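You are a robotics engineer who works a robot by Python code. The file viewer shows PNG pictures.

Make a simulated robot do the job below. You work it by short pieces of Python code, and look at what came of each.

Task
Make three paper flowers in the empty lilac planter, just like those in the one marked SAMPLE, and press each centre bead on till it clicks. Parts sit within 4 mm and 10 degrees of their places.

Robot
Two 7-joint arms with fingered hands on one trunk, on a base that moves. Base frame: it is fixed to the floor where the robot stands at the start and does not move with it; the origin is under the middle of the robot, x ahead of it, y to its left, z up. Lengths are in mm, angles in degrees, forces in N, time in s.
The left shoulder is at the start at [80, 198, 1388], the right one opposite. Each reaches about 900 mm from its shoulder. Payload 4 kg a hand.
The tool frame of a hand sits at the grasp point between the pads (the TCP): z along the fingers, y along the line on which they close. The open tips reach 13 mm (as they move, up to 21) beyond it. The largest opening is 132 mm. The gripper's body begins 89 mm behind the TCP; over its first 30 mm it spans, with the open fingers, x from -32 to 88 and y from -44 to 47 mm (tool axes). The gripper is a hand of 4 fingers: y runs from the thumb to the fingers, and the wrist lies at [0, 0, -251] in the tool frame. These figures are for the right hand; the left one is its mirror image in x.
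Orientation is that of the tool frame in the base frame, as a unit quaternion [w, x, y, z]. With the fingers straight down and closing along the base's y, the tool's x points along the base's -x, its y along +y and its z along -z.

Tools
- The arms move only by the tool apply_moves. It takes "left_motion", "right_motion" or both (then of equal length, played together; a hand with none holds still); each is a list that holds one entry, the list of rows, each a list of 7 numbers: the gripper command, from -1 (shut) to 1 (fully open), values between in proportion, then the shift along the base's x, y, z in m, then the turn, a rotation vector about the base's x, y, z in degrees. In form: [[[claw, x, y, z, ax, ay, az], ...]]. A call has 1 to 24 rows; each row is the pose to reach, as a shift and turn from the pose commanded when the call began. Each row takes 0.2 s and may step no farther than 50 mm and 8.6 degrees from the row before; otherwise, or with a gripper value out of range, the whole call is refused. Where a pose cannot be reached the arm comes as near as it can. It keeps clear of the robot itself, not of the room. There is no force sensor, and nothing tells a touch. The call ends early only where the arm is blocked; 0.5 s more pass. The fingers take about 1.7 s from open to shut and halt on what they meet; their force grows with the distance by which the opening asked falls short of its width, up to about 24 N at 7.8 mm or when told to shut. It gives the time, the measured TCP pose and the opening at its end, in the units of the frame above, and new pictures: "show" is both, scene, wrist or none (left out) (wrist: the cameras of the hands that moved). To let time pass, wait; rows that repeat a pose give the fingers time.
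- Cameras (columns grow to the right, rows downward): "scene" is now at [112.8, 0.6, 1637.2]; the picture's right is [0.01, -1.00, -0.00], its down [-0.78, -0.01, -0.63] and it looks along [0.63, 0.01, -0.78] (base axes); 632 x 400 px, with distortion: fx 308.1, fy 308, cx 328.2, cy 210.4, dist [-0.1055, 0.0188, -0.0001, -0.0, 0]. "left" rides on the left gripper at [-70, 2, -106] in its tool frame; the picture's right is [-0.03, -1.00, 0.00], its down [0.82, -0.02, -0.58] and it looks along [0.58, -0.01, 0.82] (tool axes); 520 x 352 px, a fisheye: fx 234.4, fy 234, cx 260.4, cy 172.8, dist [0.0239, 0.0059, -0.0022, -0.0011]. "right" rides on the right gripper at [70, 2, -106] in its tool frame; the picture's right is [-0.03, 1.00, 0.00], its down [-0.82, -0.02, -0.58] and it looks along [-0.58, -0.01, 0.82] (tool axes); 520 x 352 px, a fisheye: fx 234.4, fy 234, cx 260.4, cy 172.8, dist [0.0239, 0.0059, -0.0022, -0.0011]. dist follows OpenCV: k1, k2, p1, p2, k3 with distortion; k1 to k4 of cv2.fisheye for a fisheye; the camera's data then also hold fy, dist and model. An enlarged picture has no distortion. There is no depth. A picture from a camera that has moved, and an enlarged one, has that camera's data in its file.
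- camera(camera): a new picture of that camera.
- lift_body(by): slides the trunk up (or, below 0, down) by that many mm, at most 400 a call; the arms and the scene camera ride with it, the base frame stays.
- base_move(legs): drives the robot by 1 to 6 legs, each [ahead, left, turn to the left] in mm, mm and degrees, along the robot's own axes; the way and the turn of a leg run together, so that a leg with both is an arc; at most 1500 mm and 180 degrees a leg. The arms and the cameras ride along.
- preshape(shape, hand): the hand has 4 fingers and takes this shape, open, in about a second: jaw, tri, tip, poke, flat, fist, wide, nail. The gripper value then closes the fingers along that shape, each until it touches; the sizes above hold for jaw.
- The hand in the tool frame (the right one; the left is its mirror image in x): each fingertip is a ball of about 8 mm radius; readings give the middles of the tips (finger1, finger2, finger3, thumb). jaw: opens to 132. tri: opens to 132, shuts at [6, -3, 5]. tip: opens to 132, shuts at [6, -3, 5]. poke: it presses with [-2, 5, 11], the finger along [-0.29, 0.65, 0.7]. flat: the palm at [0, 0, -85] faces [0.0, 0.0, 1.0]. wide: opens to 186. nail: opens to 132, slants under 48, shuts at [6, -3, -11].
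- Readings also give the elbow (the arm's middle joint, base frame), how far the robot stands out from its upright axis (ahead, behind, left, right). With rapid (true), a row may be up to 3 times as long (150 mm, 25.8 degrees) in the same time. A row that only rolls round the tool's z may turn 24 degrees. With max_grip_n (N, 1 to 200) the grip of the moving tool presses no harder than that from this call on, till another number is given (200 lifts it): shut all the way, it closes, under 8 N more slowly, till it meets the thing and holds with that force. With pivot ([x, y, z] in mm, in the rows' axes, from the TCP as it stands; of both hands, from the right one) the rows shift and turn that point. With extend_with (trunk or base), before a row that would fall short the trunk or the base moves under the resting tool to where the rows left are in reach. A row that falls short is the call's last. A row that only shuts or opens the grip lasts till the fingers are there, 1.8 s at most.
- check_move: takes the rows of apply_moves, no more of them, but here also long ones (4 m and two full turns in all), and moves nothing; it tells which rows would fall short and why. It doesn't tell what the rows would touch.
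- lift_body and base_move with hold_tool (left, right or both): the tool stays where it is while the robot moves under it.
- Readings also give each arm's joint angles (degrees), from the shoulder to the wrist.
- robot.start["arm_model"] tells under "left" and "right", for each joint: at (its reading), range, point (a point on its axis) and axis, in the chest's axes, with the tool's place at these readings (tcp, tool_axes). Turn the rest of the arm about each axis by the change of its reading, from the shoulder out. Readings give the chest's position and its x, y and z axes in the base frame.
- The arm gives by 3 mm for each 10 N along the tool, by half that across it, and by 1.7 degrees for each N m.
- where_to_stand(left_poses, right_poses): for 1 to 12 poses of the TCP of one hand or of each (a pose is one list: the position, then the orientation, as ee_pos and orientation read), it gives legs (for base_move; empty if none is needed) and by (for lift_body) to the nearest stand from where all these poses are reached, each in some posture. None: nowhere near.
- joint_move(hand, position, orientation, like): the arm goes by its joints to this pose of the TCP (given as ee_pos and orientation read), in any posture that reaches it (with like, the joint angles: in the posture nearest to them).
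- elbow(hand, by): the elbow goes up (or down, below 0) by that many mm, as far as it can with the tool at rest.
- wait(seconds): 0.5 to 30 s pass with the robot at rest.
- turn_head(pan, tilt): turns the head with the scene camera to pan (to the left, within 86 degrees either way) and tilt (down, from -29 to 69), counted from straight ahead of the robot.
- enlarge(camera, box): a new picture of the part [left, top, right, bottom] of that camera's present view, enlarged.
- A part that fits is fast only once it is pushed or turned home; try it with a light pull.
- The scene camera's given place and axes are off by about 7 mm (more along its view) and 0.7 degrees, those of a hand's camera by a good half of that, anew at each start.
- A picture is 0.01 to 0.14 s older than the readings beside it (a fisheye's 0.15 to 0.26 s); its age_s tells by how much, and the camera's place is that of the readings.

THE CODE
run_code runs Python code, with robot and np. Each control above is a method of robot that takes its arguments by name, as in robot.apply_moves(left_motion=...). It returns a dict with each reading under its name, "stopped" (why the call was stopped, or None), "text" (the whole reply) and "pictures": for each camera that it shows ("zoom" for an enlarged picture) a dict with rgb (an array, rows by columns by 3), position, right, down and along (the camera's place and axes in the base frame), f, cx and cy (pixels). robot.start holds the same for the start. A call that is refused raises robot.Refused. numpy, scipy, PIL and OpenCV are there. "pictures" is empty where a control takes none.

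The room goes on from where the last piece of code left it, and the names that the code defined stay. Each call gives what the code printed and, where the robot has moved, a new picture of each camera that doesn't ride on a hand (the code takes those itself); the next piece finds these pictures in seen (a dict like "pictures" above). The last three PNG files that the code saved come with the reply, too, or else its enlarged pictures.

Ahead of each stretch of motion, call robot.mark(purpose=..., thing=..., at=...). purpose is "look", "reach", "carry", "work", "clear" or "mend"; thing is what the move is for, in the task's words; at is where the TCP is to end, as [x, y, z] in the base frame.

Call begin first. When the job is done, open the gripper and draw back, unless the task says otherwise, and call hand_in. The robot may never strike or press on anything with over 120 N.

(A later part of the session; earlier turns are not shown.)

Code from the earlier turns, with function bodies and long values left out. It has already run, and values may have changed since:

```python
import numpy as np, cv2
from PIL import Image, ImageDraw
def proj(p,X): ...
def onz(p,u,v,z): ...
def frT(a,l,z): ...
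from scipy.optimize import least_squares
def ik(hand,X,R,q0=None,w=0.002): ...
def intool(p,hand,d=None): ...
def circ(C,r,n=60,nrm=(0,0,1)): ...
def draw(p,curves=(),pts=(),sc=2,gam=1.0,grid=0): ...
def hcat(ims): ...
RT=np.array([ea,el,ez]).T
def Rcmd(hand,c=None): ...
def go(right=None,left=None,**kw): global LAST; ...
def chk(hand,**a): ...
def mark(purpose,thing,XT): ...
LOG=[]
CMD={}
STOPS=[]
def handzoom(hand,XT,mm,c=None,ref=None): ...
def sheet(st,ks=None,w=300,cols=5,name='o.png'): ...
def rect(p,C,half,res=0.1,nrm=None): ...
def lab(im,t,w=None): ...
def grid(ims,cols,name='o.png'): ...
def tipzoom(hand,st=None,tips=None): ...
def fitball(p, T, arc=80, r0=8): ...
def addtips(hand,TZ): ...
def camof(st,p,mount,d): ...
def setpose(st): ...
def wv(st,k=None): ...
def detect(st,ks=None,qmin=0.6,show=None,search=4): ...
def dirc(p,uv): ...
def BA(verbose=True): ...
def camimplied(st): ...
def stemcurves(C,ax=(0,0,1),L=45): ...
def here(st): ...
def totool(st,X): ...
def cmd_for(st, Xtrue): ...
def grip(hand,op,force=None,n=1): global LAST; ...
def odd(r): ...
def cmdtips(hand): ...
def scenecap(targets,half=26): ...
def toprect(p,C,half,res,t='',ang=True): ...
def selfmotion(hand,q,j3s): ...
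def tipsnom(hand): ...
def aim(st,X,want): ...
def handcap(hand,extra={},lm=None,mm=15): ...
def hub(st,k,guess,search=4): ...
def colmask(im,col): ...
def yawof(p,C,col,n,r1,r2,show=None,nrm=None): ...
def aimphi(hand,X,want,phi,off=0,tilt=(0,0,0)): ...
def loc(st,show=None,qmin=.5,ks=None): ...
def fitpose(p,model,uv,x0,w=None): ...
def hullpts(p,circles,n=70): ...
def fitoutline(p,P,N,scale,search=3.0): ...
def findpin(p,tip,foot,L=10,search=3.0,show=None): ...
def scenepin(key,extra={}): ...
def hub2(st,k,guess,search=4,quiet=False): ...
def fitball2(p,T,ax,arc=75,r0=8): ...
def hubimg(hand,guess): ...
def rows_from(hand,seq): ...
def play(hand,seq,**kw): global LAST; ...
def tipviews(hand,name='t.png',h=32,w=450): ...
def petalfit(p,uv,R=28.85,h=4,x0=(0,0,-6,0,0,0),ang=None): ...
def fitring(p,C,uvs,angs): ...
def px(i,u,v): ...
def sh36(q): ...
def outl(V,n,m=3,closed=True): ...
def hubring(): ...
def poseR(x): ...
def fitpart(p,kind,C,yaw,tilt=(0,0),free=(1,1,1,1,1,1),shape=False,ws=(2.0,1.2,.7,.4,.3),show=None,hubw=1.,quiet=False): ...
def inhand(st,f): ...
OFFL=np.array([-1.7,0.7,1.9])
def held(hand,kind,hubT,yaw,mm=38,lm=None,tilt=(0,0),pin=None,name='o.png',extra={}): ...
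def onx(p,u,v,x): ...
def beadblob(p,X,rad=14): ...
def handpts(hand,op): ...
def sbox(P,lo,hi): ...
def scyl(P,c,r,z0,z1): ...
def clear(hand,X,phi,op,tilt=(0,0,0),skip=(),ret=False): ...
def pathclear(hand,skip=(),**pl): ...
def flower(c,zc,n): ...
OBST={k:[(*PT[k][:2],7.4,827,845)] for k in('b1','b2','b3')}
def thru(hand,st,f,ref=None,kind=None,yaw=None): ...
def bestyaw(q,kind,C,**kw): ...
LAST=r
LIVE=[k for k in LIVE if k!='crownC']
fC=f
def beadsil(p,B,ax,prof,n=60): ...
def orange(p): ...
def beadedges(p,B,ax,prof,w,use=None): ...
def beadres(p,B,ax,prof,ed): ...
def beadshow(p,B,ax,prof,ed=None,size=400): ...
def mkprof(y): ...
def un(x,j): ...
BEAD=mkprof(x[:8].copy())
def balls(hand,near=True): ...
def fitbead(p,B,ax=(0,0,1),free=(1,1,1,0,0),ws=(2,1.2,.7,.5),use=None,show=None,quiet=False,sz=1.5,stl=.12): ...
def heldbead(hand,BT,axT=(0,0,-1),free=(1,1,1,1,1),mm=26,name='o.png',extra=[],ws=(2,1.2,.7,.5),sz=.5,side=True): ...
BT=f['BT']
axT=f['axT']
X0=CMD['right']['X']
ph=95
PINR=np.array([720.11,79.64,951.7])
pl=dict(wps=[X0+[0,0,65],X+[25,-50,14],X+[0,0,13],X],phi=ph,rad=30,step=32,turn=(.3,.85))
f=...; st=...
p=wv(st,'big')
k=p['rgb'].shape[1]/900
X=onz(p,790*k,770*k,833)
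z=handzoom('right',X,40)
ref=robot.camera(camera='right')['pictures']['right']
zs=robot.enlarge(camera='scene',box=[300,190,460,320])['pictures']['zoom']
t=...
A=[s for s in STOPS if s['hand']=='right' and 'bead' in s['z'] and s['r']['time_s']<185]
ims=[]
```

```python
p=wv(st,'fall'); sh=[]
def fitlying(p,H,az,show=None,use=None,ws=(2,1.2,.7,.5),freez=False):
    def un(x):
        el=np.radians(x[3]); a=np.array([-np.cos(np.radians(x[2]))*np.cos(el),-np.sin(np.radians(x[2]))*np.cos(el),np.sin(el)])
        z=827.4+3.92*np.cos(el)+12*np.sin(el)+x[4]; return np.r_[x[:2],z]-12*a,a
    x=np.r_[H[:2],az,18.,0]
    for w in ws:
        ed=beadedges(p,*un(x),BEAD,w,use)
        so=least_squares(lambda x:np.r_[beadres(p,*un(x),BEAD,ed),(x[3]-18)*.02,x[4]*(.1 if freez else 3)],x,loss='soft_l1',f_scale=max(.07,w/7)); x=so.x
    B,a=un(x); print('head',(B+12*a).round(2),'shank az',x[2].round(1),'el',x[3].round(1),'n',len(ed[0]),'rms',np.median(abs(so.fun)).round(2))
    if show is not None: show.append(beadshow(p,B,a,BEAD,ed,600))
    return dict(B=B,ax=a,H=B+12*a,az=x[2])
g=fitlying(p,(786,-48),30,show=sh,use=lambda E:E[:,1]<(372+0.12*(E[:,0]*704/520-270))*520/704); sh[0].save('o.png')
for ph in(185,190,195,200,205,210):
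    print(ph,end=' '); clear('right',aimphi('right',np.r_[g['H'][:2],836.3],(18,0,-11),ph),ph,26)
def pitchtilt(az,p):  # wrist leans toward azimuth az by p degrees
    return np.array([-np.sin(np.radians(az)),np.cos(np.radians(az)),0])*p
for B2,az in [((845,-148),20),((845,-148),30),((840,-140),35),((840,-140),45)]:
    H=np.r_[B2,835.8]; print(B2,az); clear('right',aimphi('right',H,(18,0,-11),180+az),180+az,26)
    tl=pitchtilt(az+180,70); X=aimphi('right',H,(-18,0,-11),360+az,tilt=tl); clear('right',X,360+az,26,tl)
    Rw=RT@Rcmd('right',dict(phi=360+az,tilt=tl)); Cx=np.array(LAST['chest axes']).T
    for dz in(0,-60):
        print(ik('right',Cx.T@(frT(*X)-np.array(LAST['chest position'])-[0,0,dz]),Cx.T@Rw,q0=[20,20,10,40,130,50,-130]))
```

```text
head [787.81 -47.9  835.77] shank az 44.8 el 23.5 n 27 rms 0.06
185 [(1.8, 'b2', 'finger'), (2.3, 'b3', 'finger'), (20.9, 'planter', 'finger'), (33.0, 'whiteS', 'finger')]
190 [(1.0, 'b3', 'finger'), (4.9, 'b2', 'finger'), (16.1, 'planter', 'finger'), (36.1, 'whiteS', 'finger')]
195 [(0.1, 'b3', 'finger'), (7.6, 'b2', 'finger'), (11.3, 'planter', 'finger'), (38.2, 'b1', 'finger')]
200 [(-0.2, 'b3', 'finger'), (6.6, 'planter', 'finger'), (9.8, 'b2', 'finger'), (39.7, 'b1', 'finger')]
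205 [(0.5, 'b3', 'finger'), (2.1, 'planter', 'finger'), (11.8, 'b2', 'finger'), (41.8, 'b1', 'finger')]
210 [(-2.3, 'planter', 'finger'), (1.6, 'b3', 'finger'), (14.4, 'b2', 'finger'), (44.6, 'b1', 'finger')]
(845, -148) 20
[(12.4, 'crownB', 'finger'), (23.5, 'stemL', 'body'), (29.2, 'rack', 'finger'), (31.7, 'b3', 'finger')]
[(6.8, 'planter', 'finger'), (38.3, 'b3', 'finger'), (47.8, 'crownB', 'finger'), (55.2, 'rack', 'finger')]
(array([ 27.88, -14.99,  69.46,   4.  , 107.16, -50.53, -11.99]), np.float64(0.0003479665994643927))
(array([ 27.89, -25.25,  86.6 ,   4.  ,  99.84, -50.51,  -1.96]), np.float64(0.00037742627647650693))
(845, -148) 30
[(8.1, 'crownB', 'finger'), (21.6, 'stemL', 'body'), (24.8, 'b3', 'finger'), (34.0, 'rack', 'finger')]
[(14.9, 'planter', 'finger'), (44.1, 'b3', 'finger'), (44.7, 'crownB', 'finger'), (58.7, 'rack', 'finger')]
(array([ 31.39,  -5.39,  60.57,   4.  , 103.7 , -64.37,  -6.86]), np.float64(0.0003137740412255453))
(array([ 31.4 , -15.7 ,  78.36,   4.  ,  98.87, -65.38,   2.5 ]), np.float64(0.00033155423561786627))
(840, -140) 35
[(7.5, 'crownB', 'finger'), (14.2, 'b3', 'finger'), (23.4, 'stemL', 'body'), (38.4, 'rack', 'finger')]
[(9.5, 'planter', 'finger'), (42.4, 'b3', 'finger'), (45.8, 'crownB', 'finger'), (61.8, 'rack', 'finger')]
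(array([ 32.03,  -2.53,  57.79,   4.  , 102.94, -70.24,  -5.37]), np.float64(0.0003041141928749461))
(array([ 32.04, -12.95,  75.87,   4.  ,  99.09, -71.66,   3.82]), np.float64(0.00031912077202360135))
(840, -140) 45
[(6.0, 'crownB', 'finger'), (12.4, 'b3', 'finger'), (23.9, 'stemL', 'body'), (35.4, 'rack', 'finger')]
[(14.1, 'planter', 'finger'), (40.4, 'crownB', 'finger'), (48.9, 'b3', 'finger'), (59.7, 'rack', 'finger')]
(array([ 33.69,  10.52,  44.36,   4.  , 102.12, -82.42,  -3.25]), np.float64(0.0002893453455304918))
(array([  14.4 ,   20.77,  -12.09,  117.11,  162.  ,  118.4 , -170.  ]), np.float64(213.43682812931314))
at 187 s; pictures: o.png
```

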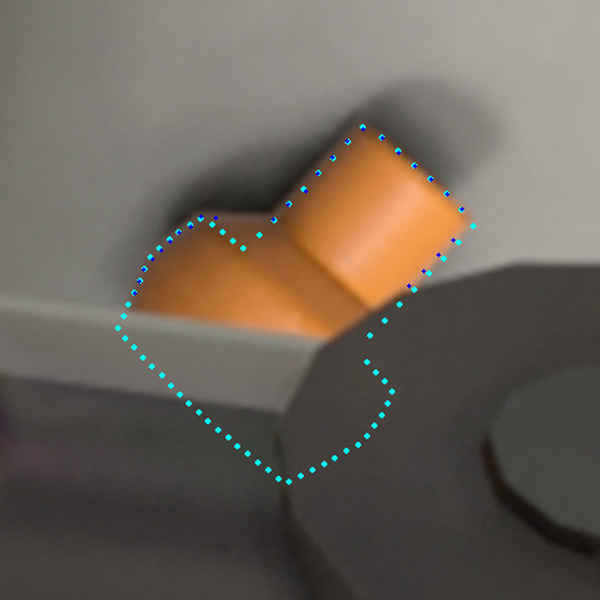

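```python
print([ [round(x) for x in r] for r in robot.start['arm_model']['right']['range']])
Cx=np.array(LAST['chest axes']).T; CP=np.array(LAST['chest position'])
def ikw(hand,X,phi,tl,q0,dz=0):
    Rw=RT@Rcmd(hand,dict(phi=phi,tilt=np.array(tl,float))); q,e=ik(hand,Cx.T@(frT(*X)-CP-[0,0,dz]),Cx.T@Rw,q0=q0); return np.round(q).astype(int).tolist(),round(float(e),1)
for p1 in(45,55):
  for B2,az in [((845,-148),20),((850,-150),0),((855,-150),-20),((855,-152),-40)]:
    H=np.r_[B2,835.8]; tl=pitchtilt(az+180,p1); X=aimphi('right',H,(-18,0,-11),360+az,tilt=tl)
    q=[5,20,15,50,130,120,-150]
    for pp in np.linspace(0,p1,4):
        t=pitchtilt(az+180,pp); q,e=ikw('right',aimphi('right',H,(-18,0,-11),360+az,tilt=t),360+az,t,q)
    print(p1,B2,az,q,e,clear('right',X,360+az,26,tl,ret=True)[:2],'| pick1',clear('right',aimphi('right',H,(18,0,-11),155+az),155+az,26,ret=True)[:2])
for p2 in(15,25):
  for ph in(200,240,270,300,340):
    tl=pitchtilt(ph,p2); X=aimphi('right',np.array([720,80,965.]),(-18,0,-11),ph,tilt=tl)
    print(p2,ph,ikw('right',X,ph,tl,[-17,0,50,60,110,150,215-ph]),clear('right',X-[0,0,5],ph,2,tl,ret=True)[0])
```

```text
[[-107, 107], [-66, 124], [-26, 95], [2, 147], [-164, 164], [-164, 164], [-172, 172]]
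45 (845, -148) 20 [10, 16, -12, 101, 162, 83, -138] 88.5 [(15.2, 'planter', 'body'), (32.3, 'crownB', 'finger')] | pick1 [(10.7, 'rack', 'finger'), (18.1, 'crownB', 'finger')]
45 (850, -150) 0 [9, 13, -12, 97, 162, 64, -113] 34.6 [(2.9, 'planter', 'body'), (29.4, 'b3', 'finger')] | pick1 [(4.1, 'crownB', 'finger'), (16.9, 'rack', 'finger')]
45 (855, -150) -20 [6, 4, 8, 83, 150, 60, -87] 0.0 [(2.3, 'planter', 'body'), (23.1, 'rack', 'finger')] | pick1 [(-2.1, 'crownB', 'finger'), (15.0, 'rack', 'finger')]
45 (855, -152) -40 [-1, 9, 8, 77, 128, 71, -60] 0.0 [(2.5, 'planter', 'body'), (21.8, 'rack', 'finger')] | pick1 [(6.3, 'crownB', 'finger'), (28.9, 'rack', 'finger')]
55 (845, -148) 20 [4, 9, -12, 103, 162, 62, -120] 118.6 [(10.5, 'planter', 'finger'), (38.0, 'b3', 'finger')] | pick1 [(10.7, 'rack', 'finger'), (18.1, 'crownB', 'finger')]
55 (850, -150) 0 [6, 7, -12, 97, 162, 45, -100] 47.7 [(-1.5, 'planter', 'body'), (28.0, 'b3', 'finger')] | pick1 [(4.1, 'crownB', 'finger'), (16.9, 'rack', 'finger')]
55 (855, -150) -20 [5, 0, 6, 84, 147, 44, -74] 0.0 [(-6.7, 'planter', 'body'), (21.0, 'b3', 'finger')] | pick1 [(-2.1, 'crownB', 'finger'), (15.0, 'rack', 'finger')]
55 (855, -152) -40 [-3, 7, 5, 77, 117, 62, -46] 0.0 [(-4.3, 'planter', 'body'), (23.8, 'rack', 'finger')] | pick1 [(6.3, 'crownB', 'finger'), (28.9, 'rack', 'finger')]
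15 200 ([-19, -16, 43, 94, 129, 136, 39], 0.0) (2.6, 'flS', 'finger')
15 240 ([-11, -12, 44, 88, 136, 142, -9], 0.0) (2.6, 'flS', 'finger')
15 270 ([-8, -6, 46, 78, 133, 152, -47], 0.0) (2.6, 'flS', 'finger')
15 300 ([-8, -1, 51, 63, 124, 161, -85], 0.0) (2.6, 'flS', 'finger')
15 340 ([-13, 6, 58, 42, 117, 162, -125], 0.0) (2.6, 'flS', 'finger')
25 200 ([-19, -21, 39, 103, 141, 118, 50], 0.0) (2.6, 'flS', 'finger')
25 240 ([-6, -16, 42, 94, 154, 129, -2], 0.0) (2.6, 'flS', 'finger')
25 270 ([-3, -7, 43, 80, 149, 146, -44], 0.0) (2.6, 'flS', 'finger')
25 300 ([-4, 2, 49, 58, 133, 162, -87], 0.0) (2.6, 'flS', 'finger')
25 340 ([-10, 14, 58, 25, 122, 162, -127], 0.0) (2.6, 'flS', 'finger')
at 187 s; pictures: none, as the robot has not moved
```

```python
Hd=g['H'].copy(); ph=197
XG=aimphi('right',np.r_[Hd[:2],836.3],(18,0,-11),ph,off=np.array([0.2,-1.5,-1.5])); X=XG+[3,0,28]
pl=dict(wps=[CMD['right']['X']+[0,0,12],X+[4,25,105],X+[4,0,40],X],phi=ph,op=26,turn=(0.1,0.75),rad=30)
pathclear('right',**pl); t=chk('right',**pl); print(t)
if t.startswith('every'):
    mark('mend','fallen centre bead',XG)
    r=go(right=pl,settle=3,max_grip_n=20)
    st=handcap('right',{'big':(8,0,30,50)},lm=LIVE); st['z']['bead']=handzoom('right',Hd,17); st['z']['peg']=handzoom('right',np.array([837.6,-66.1,830]),12); sh=[]
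    g=fitlying(wv(st,'bead'),Hd,44,show=sh,ws=(3,2,1.2,.7,.5)); print(totool(st,g['H']))
    hcat([draw(wv(st,'big'),[circ(np.array([837.6,-66.1,827.4]),2),circ(np.array([837.6,-66.1,832.4]),2)],sc=2,gam=.7).resize((900,900))]+sh).save('o.png')
```

```text
19 rows; [(12.9, 'flS', 'finger', [722.0, 63.0, 958.0]), (15.6, 'planter', 'finger', [808.0, -41.0, 855.0]), (18.6, 'b2', 'finger', [808.0, -41.0, 855.0]), (27.8, 'b3', 'finger', [808.0, -41.0, 855.0])]
every row is in reach
right fingertips at the last pose, as now bent (base frame): [[746.0, -256.0, 864.0], [782.0, -255.0, 864.0], [782.0, -279.0, 864.0], [746.0, -280.0, 864.0]]
right t 191.6 cmd [807.82 -41.13 854.8 ] phi 197 read-cmd [ 0.71 -2.08 -2.2 ] fk-cmd [ 0.76 -1.97 -1.24] rot [ 0.11  0.03 -0.01] gap 24.7 chest z 1358.5 stopped None
   q [-1.3, 9.2, 41.2, 44.9, 140.9, 116.9, 36.1] tips [[18.1, 21.4, -9.4], [-18.1, 21.8, -11.1], [-18.4, -21.5, -10.6], [18.0, -20.8, -10.5]]
loc right ['hM', 'crownA', 'whiteS'] dropped [] d [-0.22 -1.15  0.84 -0.01 -0.08  0.08] maxres 0.03 true-cmd [ 0.49 -3.23 -1.36]
head [788.13 -48.47 835.03] shank az 49.4 el 19.1 n 65 rms 0.03
[20.51  1.98 18.38]
at 192 s; pictures: scene, o.png
```

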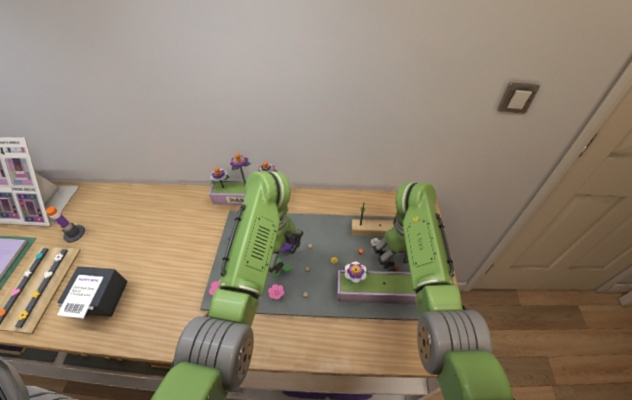

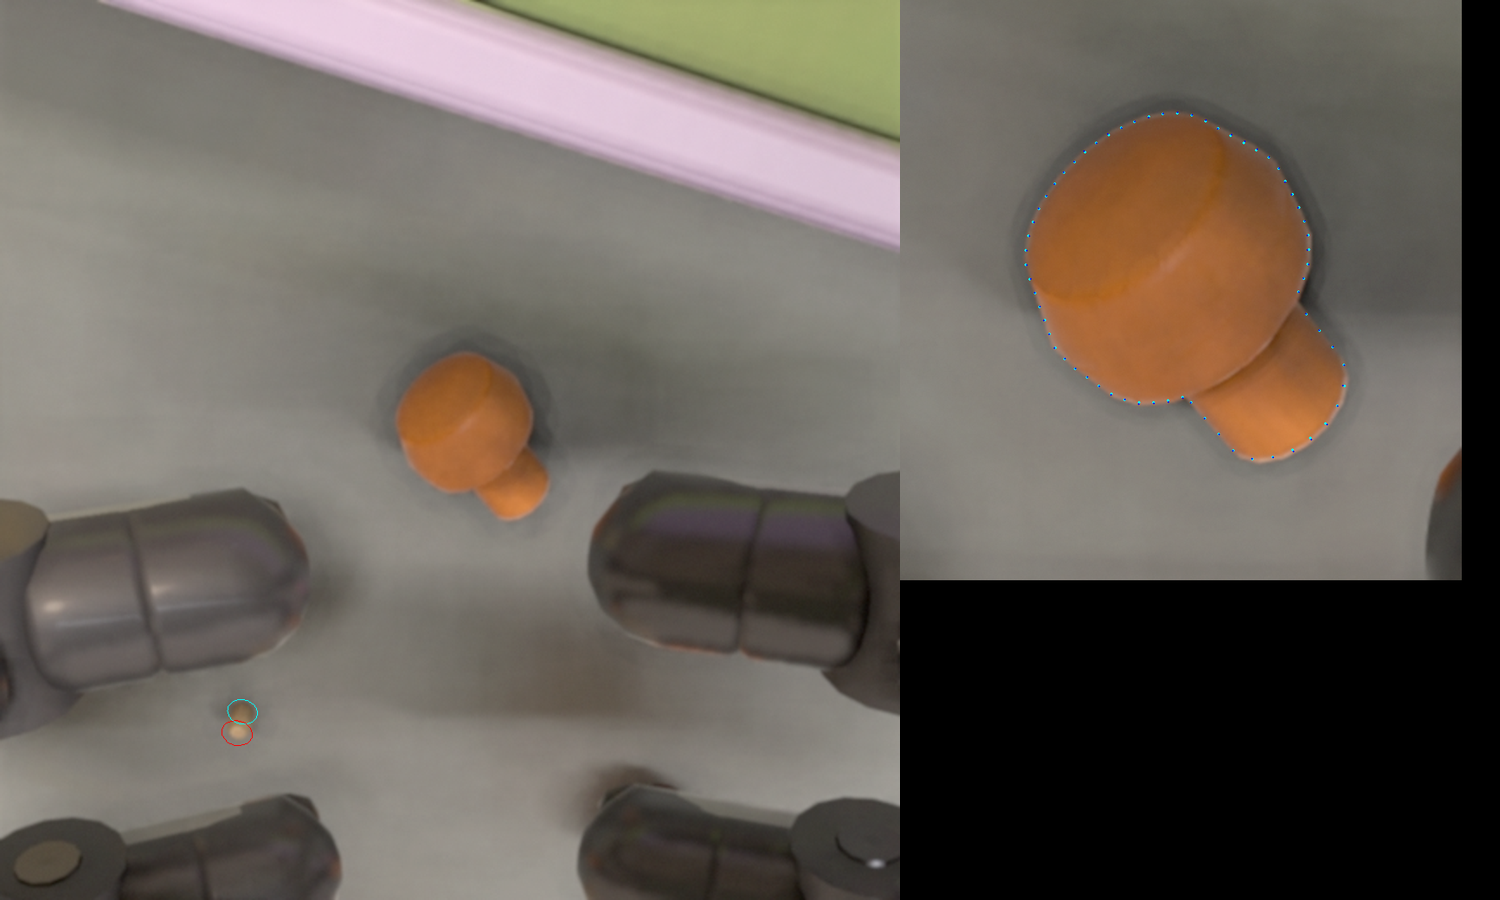

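```python
Hd=g['H'].copy(); ph=202
X=aimphi('right',Hd,(18,0,-10.0),ph,off=np.array([0.35,-2.5,-1.2])); print(X); clear('right',X+[.35,-2.5,-1.2],ph,24)
r=play('right',[(X+[1,0,20],199,25),(X+[0,0,9],ph,24),(X+[0,0,2.5],ph,24),(X,ph,24),(X,ph,24),(X,ph,24)])
def lying(hand,H,az,name='o.png',tool=(10,0,-8),use=None,freez=False):
    st=handcap(hand,{'big':(*tool,36)},lm=LIVE); st['z']['bead']=handzoom(hand,H,17); sh=[]
    g=fitlying(wv(st,'bead'),H,az,show=sh,ws=(3,2,1.2,.7,.5),use=use,freez=freez); print('  head in tool',totool(st,g['H']).round(2))
    hcat([draw(wv(st,'big'),sc=2,gam=.7).resize((900,900))]+sh).save(name); return st,g
st,g=lying('right',Hd,49)
```

```text
[804.47 -39.22 826.23]
[(-0.2, 'b3', 'finger'), (5.3, 'planter', 'finger'), (10.5, 'b2', 'finger'), (40.9, 'b1', 'finger')]
right t 192.9 cmd [804.47 -39.22 826.23] phi 202 read-cmd [ 1.1  -1.72 -0.83] fk-cmd [ 1.52 -2.03 -0.81] rot [-0.11 -0.04 -0.08] gap 24.2 chest z 1358.5 stopped None
   q [-1.6, 10.4, 37.1, 43.8, 143.8, 111.1, 34.7] tips [[17.5, 20.0, -11.0], [-17.8, 19.7, -11.3], [-18.8, -18.9, -11.2], [18.1, -20.6, -10.8]]
loc right ['hM', 'crownA', 'whiteS'] dropped [] d [-0.05 -0.89  0.08  0.01 -0.04 -0.03] maxres 0.02 true-cmd [ 1.05 -2.62 -0.75]
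head [788.97 -49.14 835.15] shank az 51.8 el 19.9 n 62 rms 0.05
  head in tool [18.07 -0.61 -9.68]
at 193 s; pictures: scene, o.png
```

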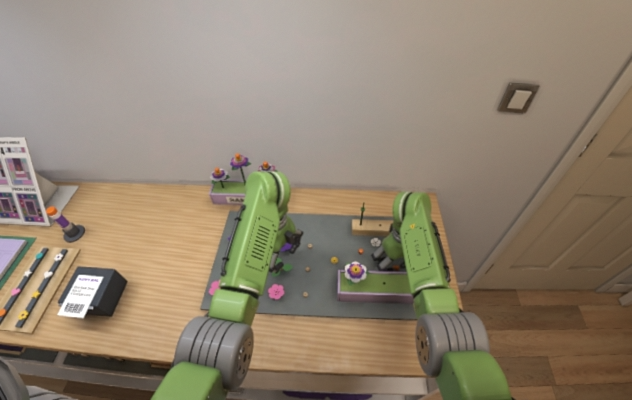

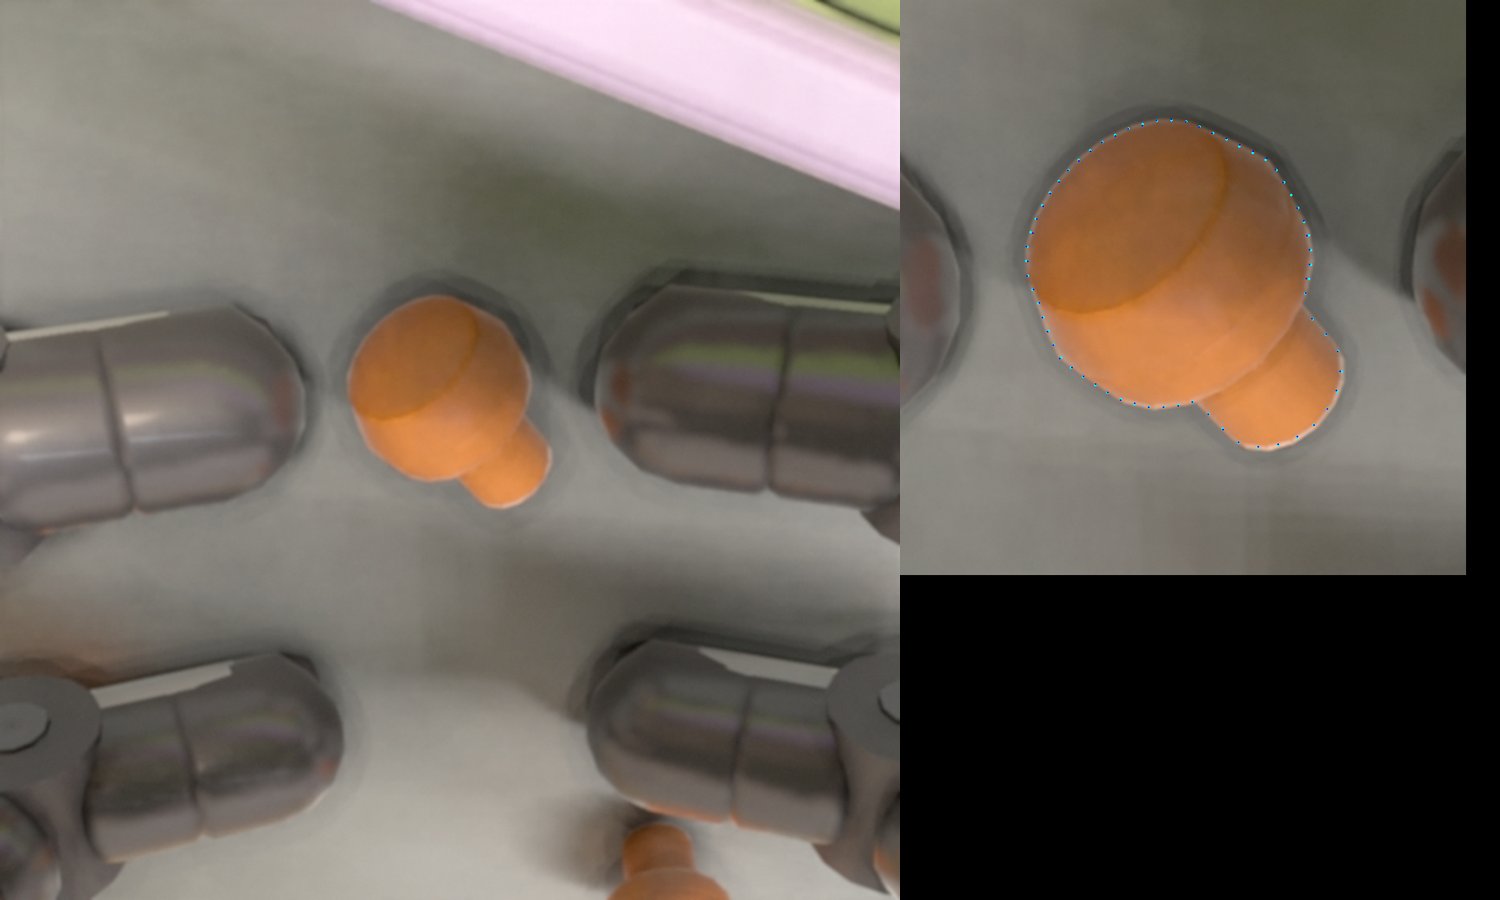

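```python
r=grip('right',0,5,1)
st=handcap('right',{'big':(10,0,-8,36),'bead':(16,0,-10,17)},lm=LIVE); P,R=here(st); sh=[]
def anybead(st,HT,axT,show=None,ws=(2,1.2,.7,.5)):
    """fit in the tool frame; HT head centre, axT shank->head"""
    p=intool(st['z']['bead'],st['hand']); a0=np.array(axT,float)/np.linalg.norm(axT); H0=np.array(HT,float)
    e1=np.cross(a0,[0,1,0.]); e1/=np.linalg.norm(e1); e2=np.cross(a0,e1)
    def un(x): a=a0+x[3]*e1+x[4]*e2; a/=np.linalg.norm(a); return x[:3]-12*a,a
    x=np.r_[H0,0,0]
    for w in ws:
        c=proj(p,x[:3]); sc=np.linalg.norm(proj(p,x[:3]+p['right'])-c)
        ed=beadedges(p,*un(x),BEAD,w,lambda E:np.abs(E[:,1]-c[1])>3.8*sc)
        so=least_squares(lambda x:np.r_[beadres(p,*un(x),BEAD,ed),(x[2]-H0[2])*.15,x[3:]*.7],x,loss='soft_l1',f_scale=max(.07,w/7)); x=so.x
    B,a=un(x); print('  tool: head',x[:3].round(2),'bottom',B.round(2),'axis',a.round(3),'n',len(ed[0]),'rms',np.median(abs(so.fun)).round(2))
    if show is not None: show.append(beadshow(p,B,a,BEAD,ed,600))
    return dict(H=x[:3],ax=a,B=B)
b=anybead(st,R.T@(g['H']-P),R.T@g['ax'],sh)
hcat([draw(wv(st,'big'),sc=2,gam=.7).resize((900,900))]+sh).save('o.png')
```

```text
right t 194.3 cmd [804.47 -39.22 826.23] phi 202 read-cmd [ 0.89 -1.37 -1.23] fk-cmd [ 0.78 -1.38 -1.46] rot [ 0.07  0.15 -0.08] gap 8.5 chest z 1358.5 stopped None
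   q [-1.6, 10.4, 37.1, 43.7, 143.9, 111.2, 34.7] tips [[18.6, 12.7, -11.6], [-17.4, 7.2, -10.4], [-18.5, -6.8, -10.9], [17.6, -15.5, -11.1]]
loc right ['hM', 'crownA', 'whiteS'] dropped [] d [-0.11 -0.86  0.45 -0.03 -0.03 -0.05] maxres 0.03 true-cmd [ 0.78 -2.23 -0.78]
  tool: head [20.94 -0.07 -9.7 ] bottom [10.24  5.05 -7.85] axis [ 0.89 -0.43 -0.15] n 42 rms 0.05
at 194 s; pictures: scene, o.png
```

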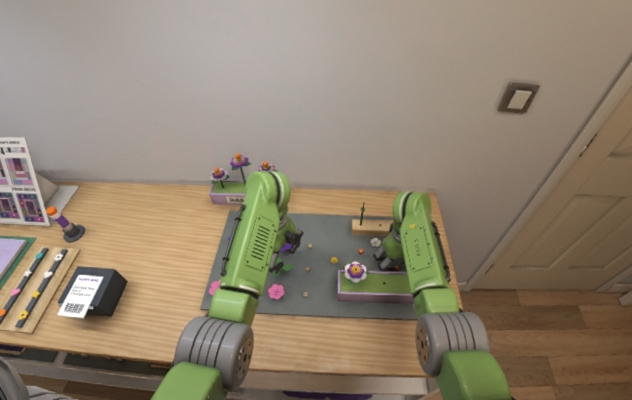

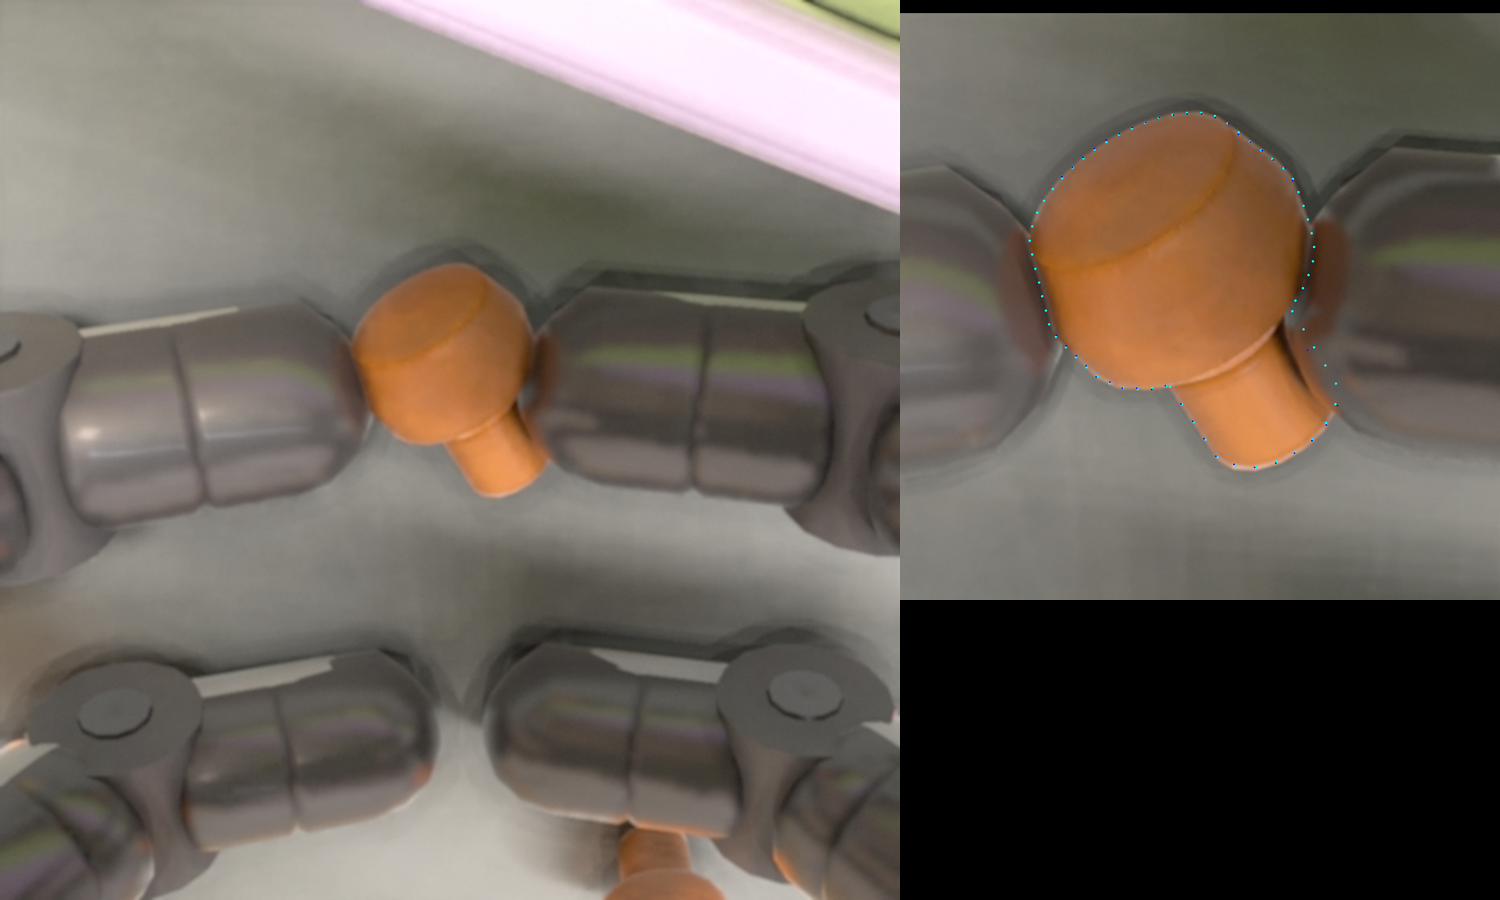

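```python
X=CMD['right']['X']
r=play('right',[(X+[0,0,2],ph,0),(X+[0,0,6],ph,0),(X+[0,0,6],ph,0),(X+[0,0,6],ph,0)])
st=handcap('right',{'big':(10,0,-8,36),'bead':(17,0,-10,17)},lm=LIVE); sh=[]
try: b=anybead(st,b['H'],b['ax'],sh,ws=(3,2,1.2,.7,.5))
except Exception as e: print(e)
hcat([draw(wv(st,'big'),sc=2,gam=.7).resize((900,900))]+sh).save('o.png')
```

```text
right t 195.4 cmd [804.47 -39.22 832.23] phi 202 read-cmd [ 0.63 -1.55 -1.73] fk-cmd [ 0.11 -1.29 -2.61] rot [ 0.07  0.15 -0.08] gap 4.5 chest z 1358.5 stopped None
   q [-1.6, 9.9, 38.0, 44.1, 143.3, 112.5, 34.0] tips [[18.6, 11.7, -10.3], [-18.6, 5.4, -11.2], [-18.5, -6.8, -10.9], [17.8, -14.2, -11.0]]
loc right ['hM', 'crownA', 'whiteS'] dropped [] d [-1.2  -1.11 -0.28  0.01 -0.02 -0.02] maxres 0.02 true-cmd [-0.57 -2.66 -2.01]
  tool: head [21.03 -0.18 -9.75] bottom [10.28  4.77 -7.8 ] axis [ 0.9  -0.41 -0.16] n 38 rms 0.03
at 195 s; pictures: scene, o.png
```

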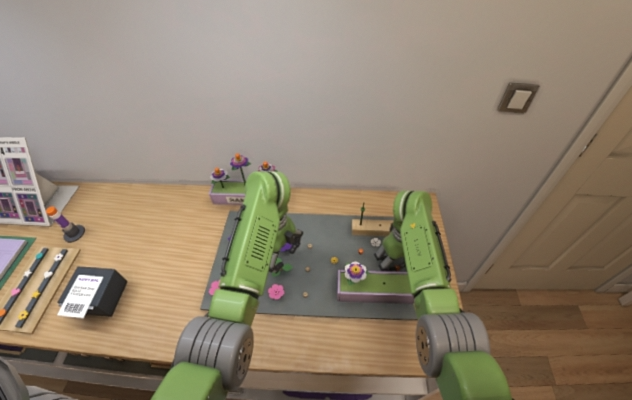

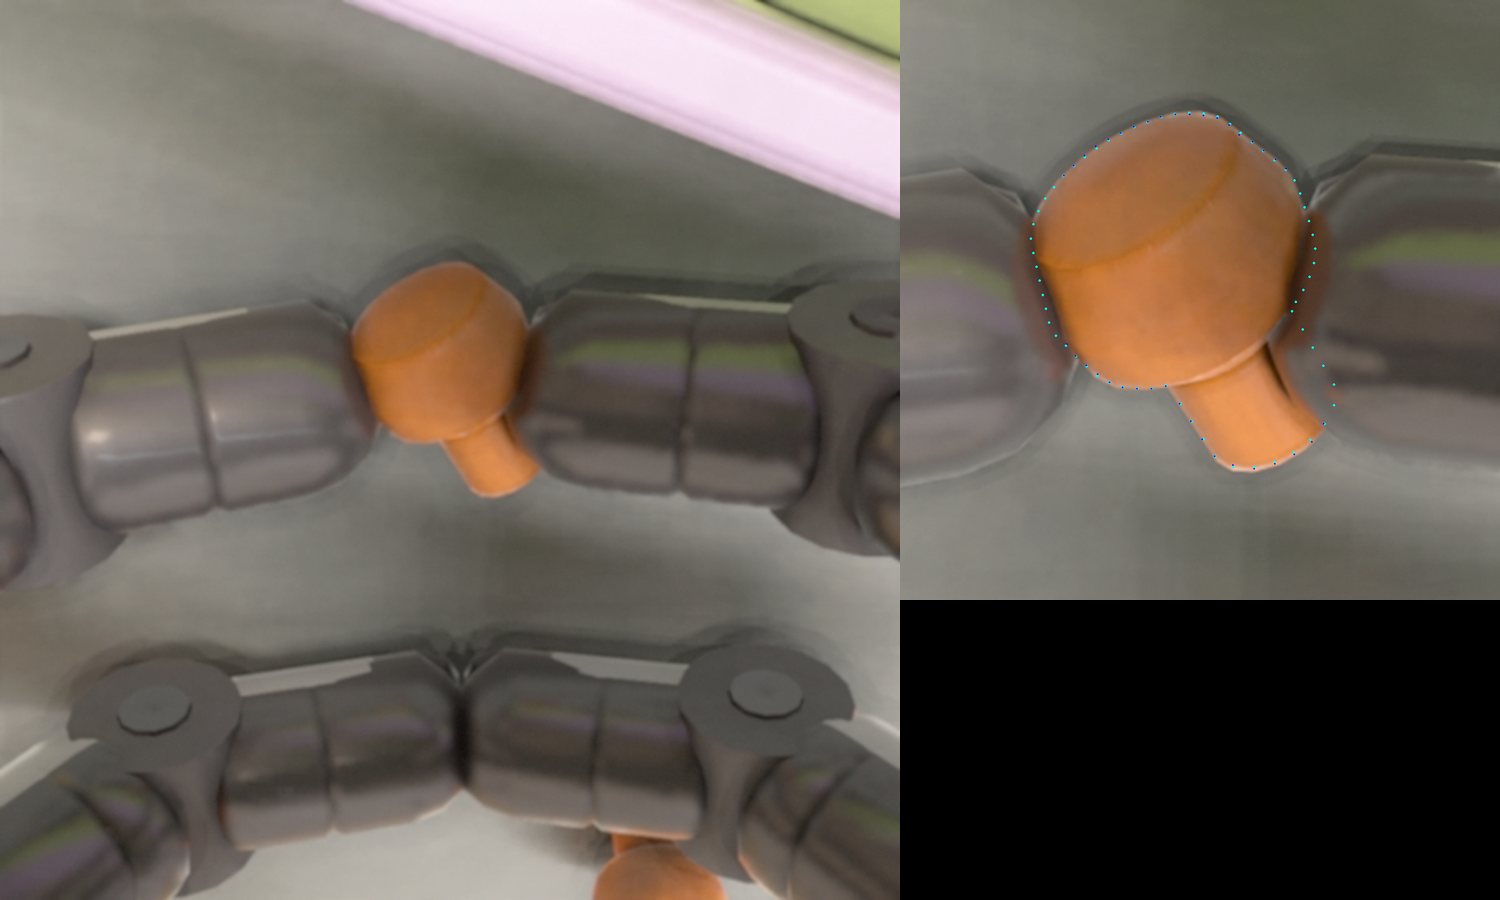

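```python
ph=176; tl=pitchtilt(ph,4)
X=aimphi('right',np.array([726.5,-38,885.6]),b['H'],ph,tilt=tl,off=np.array([0.3,-1.5,-0.8])); X0=CMD['right']['X']
pl=dict(wps=[X0+[0,0,62],X+[0,0,18],X],phi=ph,tilt=tl,rad=20,step=18,turn=(.1,.6))
print(X); pathclear('right',**pl); t=chk('right',**pl); print(t)
if t.startswith('every'):
    mark('mend','fallen centre bead',X)
    r=go(right=pl,settle=2)
    st=handcap('right',{'big':(5,0,-8,50),'bead':(19,0,-10,17)},lm=LIVE); sh=[]
    try: b=anybead(st,b['H'],b['ax'],sh,ws=(3,2,1.2,.7,.5)); P,R=here(st); print(P+R@b['H'],R@b['ax'])
    except Exception as e: print(e)
    hcat([draw(wv(st,'big'),sc=2,gam=.7).resize((900,900))]+sh).save('o.png')
```

```text
[747.82 -37.83 878.14]
9 rows; [(-1.9, 'planter', 'finger', [748.0, -38.0, 878.0]), (11.5, 'b2', 'finger', [804.0, -39.0, 834.0]), (15.5, 'b3', 'finger', [804.0, -39.0, 834.0]), (20.0, 'flS', 'finger', [748.0, -38.0, 878.0])]
every row is in reach
right fingertips at the last pose, as now bent (base frame): [[694.0, -230.0, 886.0], [725.0, -248.0, 889.0], [721.0, -260.0, 889.0], [685.0, -254.0, 886.0]]
right t 197.8 cmd [747.82 -37.83 878.14] phi 176 read-cmd [-0.69 -0.63 -1.34] fk-cmd [-0.77 -0.45 -1.24] rot [0.12 0.05 0.14] gap 4.7 chest z 1358.5 stopped None
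   q [-2.6, -10.6, 50.3, 64.7, 135.7, 125.0, 53.6] tips [[18.6, 11.7, -10.3], [-18.6, 5.4, -11.2], [-18.5, -6.8, -10.9], [18.6, -13.1, -11.2]]
loc right ['hM', 'hR', 'crownA', 'whiteS', 'crownB'] dropped [] d [ 0.24 -0.88  0.03 -0.04 -0.02  0.09] maxres 0.01 true-cmd [-0.46 -1.51 -1.31]
  tool: head [21.02 -0.33 -9.53] bottom [10.37  4.7  -7.23] axis [ 0.89 -0.42 -0.19] n 32 rms 0.04
[725.76 -38.24 884.88] [-0.92 -0.36  0.13]
at 198 s; pictures: scene, o.png
```

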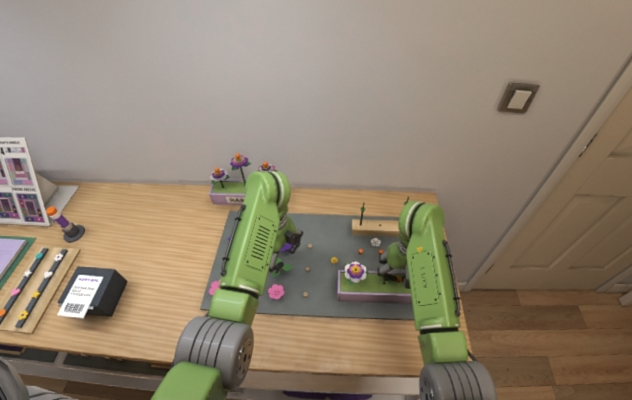

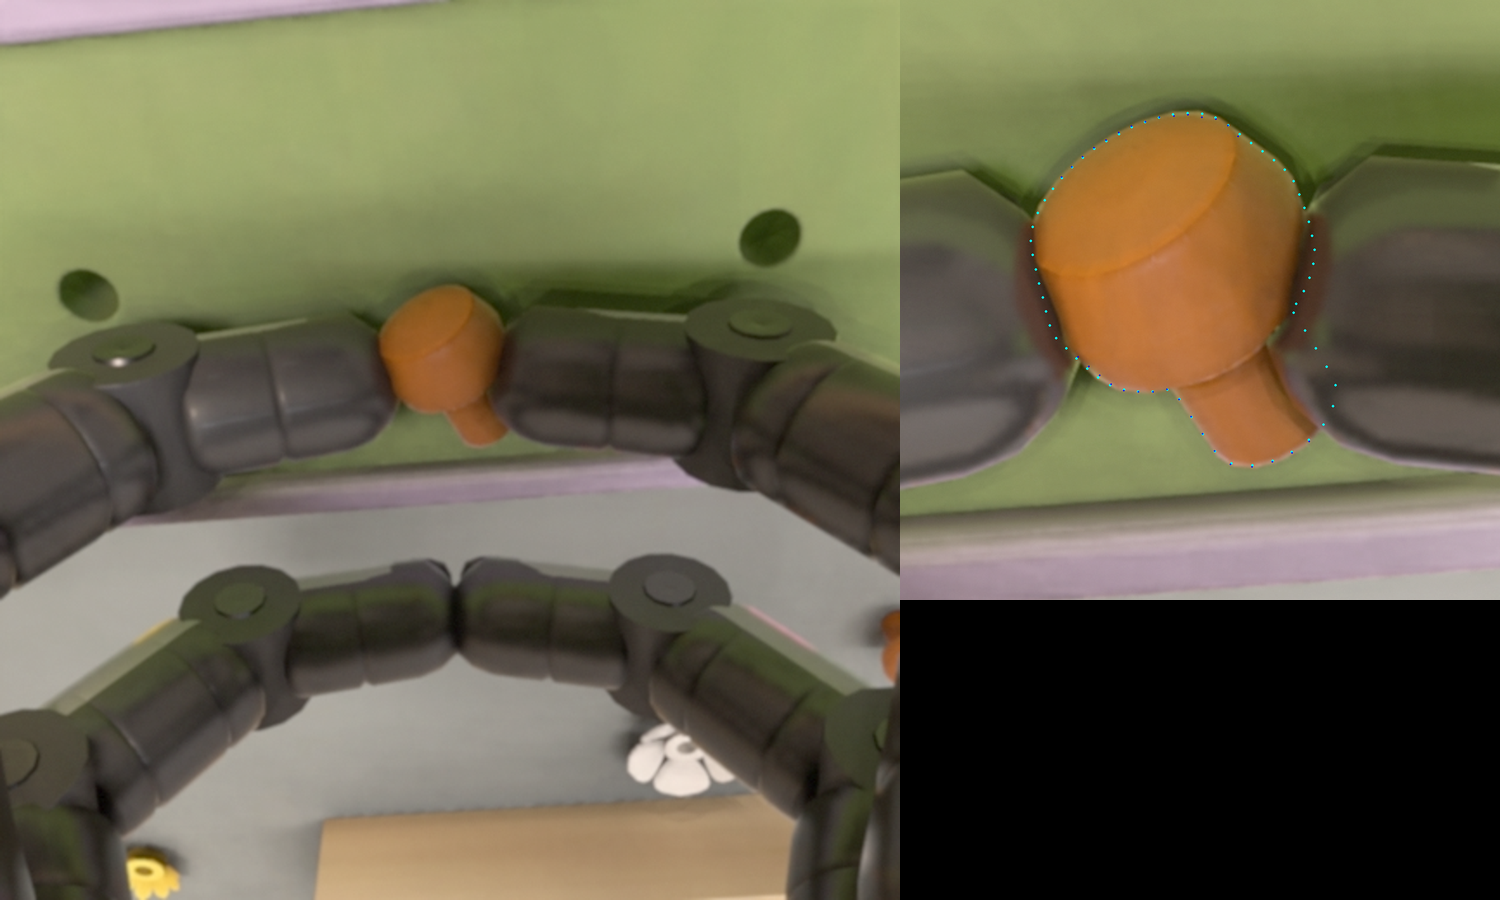

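```python
mark('clear','fallen centre bead',CMD['right']['X'])
r=grip('right',25,5,2)
def fitlying(p,H,az,show=None,use=None,ws=(2,1.2,.7,.5),freez=False):
    z0=877.0 if H[2]>860 else 827.4
    def un(x):
        el=np.radians(x[3]); a=np.array([-np.cos(np.radians(x[2]))*np.cos(el),-np.sin(np.radians(x[2]))*np.cos(el),np.sin(el)])
        z=z0+3.92*np.cos(el)+12*np.sin(el)+x[4]; return np.r_[x[:2],z]-12*a,a
    x=np.r_[H[:2],az,19.,0]
    for w in ws:
        ed=beadedges(p,*un(x),BEAD,w,use)
        so=least_squares(lambda x:np.r_[beadres(p,*un(x),BEAD,ed),(x[3]-19)*.04,x[4]*(.1 if freez else 3)],x,loss='soft_l1',f_scale=max(.07,w/7)); x=so.x
    B,a=un(x); print('head',(B+12*a).round(2),'shank az',x[2].round(1),'el',x[3].round(1),'n',len(ed[0]),'rms',np.median(abs(so.fun)).round(2))
    if show is not None: show.append(beadshow(p,B,a,BEAD,ed,600))
    return dict(B=B,ax=a,H=B+12*a,az=x[2])
st,g=lying('right',np.array([725.8,-38.2,884.6]),21)
Cx=np.array(LAST['chest axes']).T; CP=np.array(LAST['chest position'])
for p1 in(50,60,66):
    az=g['az']; q=[-40,0,60,45,130,130,-100]
    for pp in np.linspace(0,p1,5):
        t=pitchtilt(az+180,pp); X=aimphi('left',g['H']+[0,0,1],(18,0,-11),az,tilt=t); q,e=ikw('left',X,az,t,q)
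    print(p1,q,e,X,X-Rcmd('left',dict(phi=az,tilt=t))[:,2]*251,clear('left',X,az,26,t,ret=True)[:3])
```

```text
right t 199.7 cmd [747.82 -37.83 878.14] phi 176 read-cmd [-0.69 -0.63 -1.44] fk-cmd [-0.77 -0.29 -1.19] rot [0.13 0.06 0.02] gap 26.3 chest z 1358.5 stopped None
   q [-2.6, -10.6, 50.3, 64.7, 135.7, 125.0, 53.6] tips [[17.9, 20.7, -11.5], [-18.3, 20.3, -9.6], [-18.2, -20.9, -10.9], [18.8, -22.5, -11.3]]
loc right ['hM', 'hR', 'crownA', 'whiteS', 'crownB'] dropped [] d [-0.1  -0.98  0.19 -0.06 -0.03  0.17] maxres 0.05 true-cmd [-0.79 -1.61 -1.26]
head [726.64 -38.46 883.21] shank az 22.1 el 11.3 n 50 rms 0.04
  head in tool [19.92 -0.38 -7.73]
50 [-61, 19, 26, 41, 100, 98, -32] 0.0 [745.17 -30.95 890.93] [ 566.99 -103.21 1052.27] [(-7.1, 'planter', 'finger'), (25.9, 'flS', 'finger'), (100.1, 'b2', 'finger')]
60 [-64, 22, 21, 38, 89, 97, -24] 0.0 [743.81 -31.5  894.3 ] [ 542.37 -113.2  1019.8 ] [(-7.1, 'planter', 'finger'), (30.2, 'flS', 'finger'), (105.3, 'b3', 'finger')]
66 [-65, 25, 16, 35, 83, 98, -19] 0.0 [742.74 -31.93 896.18] [ 530.25 -118.11  998.28] [(-7.1, 'planter', 'finger'), (32.7, 'flS', 'finger'), (105.2, 'b3', 'finger')]
at 200 s; pictures: scene, o.png
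```

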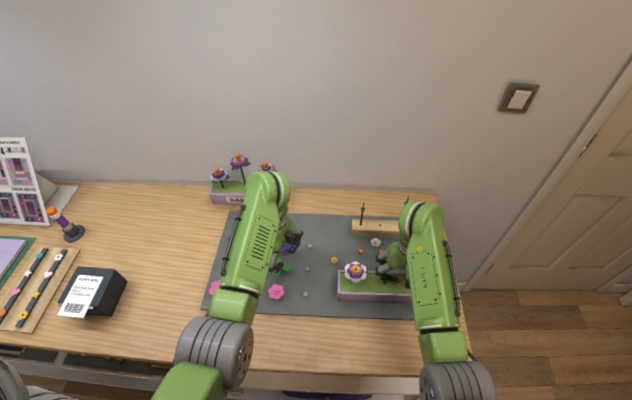

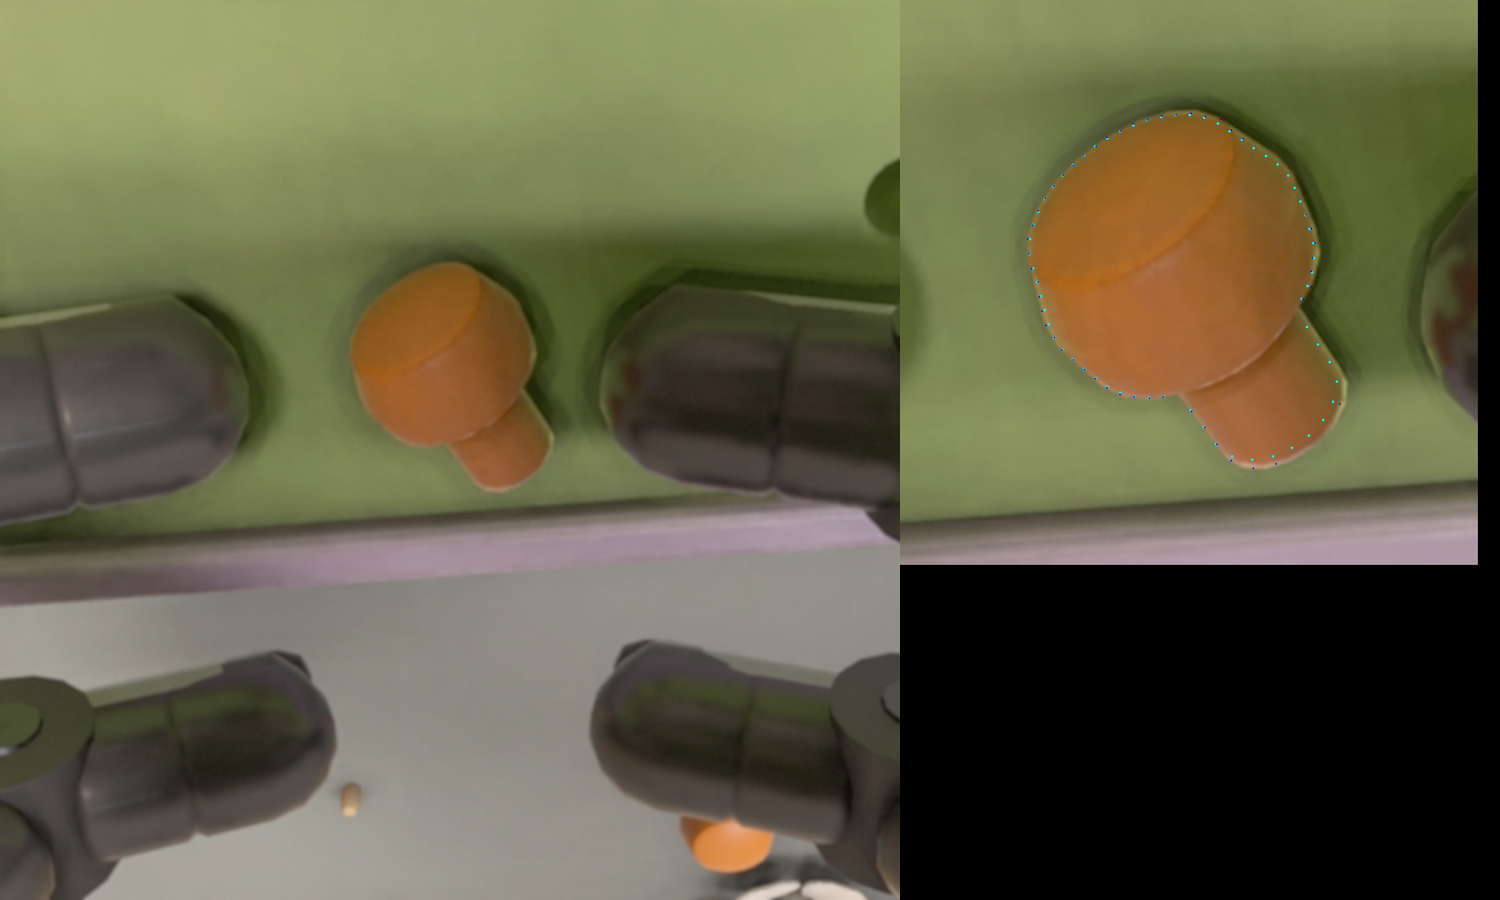

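```python
P,R=here(st); sh=[]; b=anybead(st,R.T@(g['H']+[0,0,1.3]-P),R.T@g['ax'],sh); Hd=P+R@b['H']; Ad=R@b['ax']; print(Hd,Ad,'el',np.degrees(np.arcsin(Ad[2])),'az',np.degrees(np.arctan2(-Ad[1],-Ad[0])))
_src=open('lib10.py').read().replace("o['planter']=sbox(Q,(687,-120,820),(751.3,120,883))","o['planter']=np.min([sbox(Q,(686.5,-120,820),(751.3,120,877)),sbox(Q,(686.5,-120,820),(692,120,883)),sbox(Q,(745.8,-120,820),(751.3,120,883)),sbox(Q,(687,-120,820),(751.3,-114,883)),sbox(Q,(687,114,820),(751.3,120,883))],axis=0)")
open('lib10.py','w').write(_src); exec(_src)
az=float(np.degrees(np.arctan2(-Ad[1],-Ad[0])))
for p1 in(55,60,65,70):
    t=pitchtilt(az+180,p1); X=aimphi('left',Hd+Ad*2+[0,0,1.0],(18,0,-11),az,tilt=t); print(p1,clear('left',X+[0,0,6],az,26,t,ret=True)[:2])
p1=62; tl=pitchtilt(az+180,p1); XG=aimphi('left',Hd+Ad*2+[0,0,0.8],(18,0,-11),az,tilt=tl,off=OFFL); XL=XG+[-4,-2,22]
pll=dict(wps=[np.array([770,200,1000.]),XL+[0,25,95],XL],phi=az,op=27,tilt=tl,turn=(0.15,0.85),rad=45,step=35)
XR=np.array([800.,-235,935]); plr=dict(wps=[CMD['right']['X']+[0,0,45],XR+[-5,40,8],XR,XR+[0,-.01,0]],phi=135,op=25,tilt=(0,0,0),turn=(0.1,0.8),rad=30)
pathclear('left',**pll); pathclear('right',**plr); print(chk('left',**pll)); print(chk('right',**plr))
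```

```text
tool: head [20.63 -0.29 -9.19] bottom [10.2   5.06 -6.62] axis [ 0.87 -0.45 -0.21] n 37 rms 0.03
[725.83 -38.31 884.62] [-0.91 -0.39  0.15] el 8.783193284523676 az 22.995448352332932
55 [(6.6, 'planter', 'finger'), (30.4, 'flS', 'finger')]
60 [(6.6, 'planter', 'finger'), (32.3, 'flS', 'finger')]
65 [(6.3, 'planter', 'finger'), (34.1, 'flS', 'finger')]
70 [(5.1, 'planter', 'finger'), (35.8, 'flS', 'finger')]
14 rows; [(20.2, 'planter', 'finger', [738.0, -35.0, 917.0]), (38.4, 'flS', 'finger', [738.0, -35.0, 917.0]), (68.7, 'leafB', 'finger', [775.0, 267.0, 909.0]), (72.2, 'pinkM', 'finger', [775.0, 267.0, 909.0])]
8 rows; [(9.1, 'planter', 'finger', [748.0, -38.0, 883.0]), (14.7, 'flS', 'finger', [748.0, -38.0, 883.0]), (75.9, 'b2', 'finger', [748.0, -38.0, 883.0]), (89.3, 'b3', 'finger', [748.0, -38.0, 883.0])]
left hand would fall short: row 9, 10, 11, 12, 13, 14 (row 9: the arm would meet the other arm; short by 25.0 mm and 6.0 degrees; the last pose is in reach with the trunk moved by -300.0 mm; with extend_with the robot looks for a place from which the rows are in reach)
left fingertips at the last pose, as now bent (base frame): [[694.0, -215.0, 939.0], [677.0, -216.0, 907.0], [683.0, -266.0, 907.0], [700.0, -264.0, 939.0]]
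every row is in reach
right fingertips at the last pose, as now bent (base frame): [[711.0, -426.0, 945.0], [728.0, -457.0, 945.0], [693.0, -477.0, 945.0], [673.0, -446.0, 945.0]]
at 200 s; pictures: scene
```

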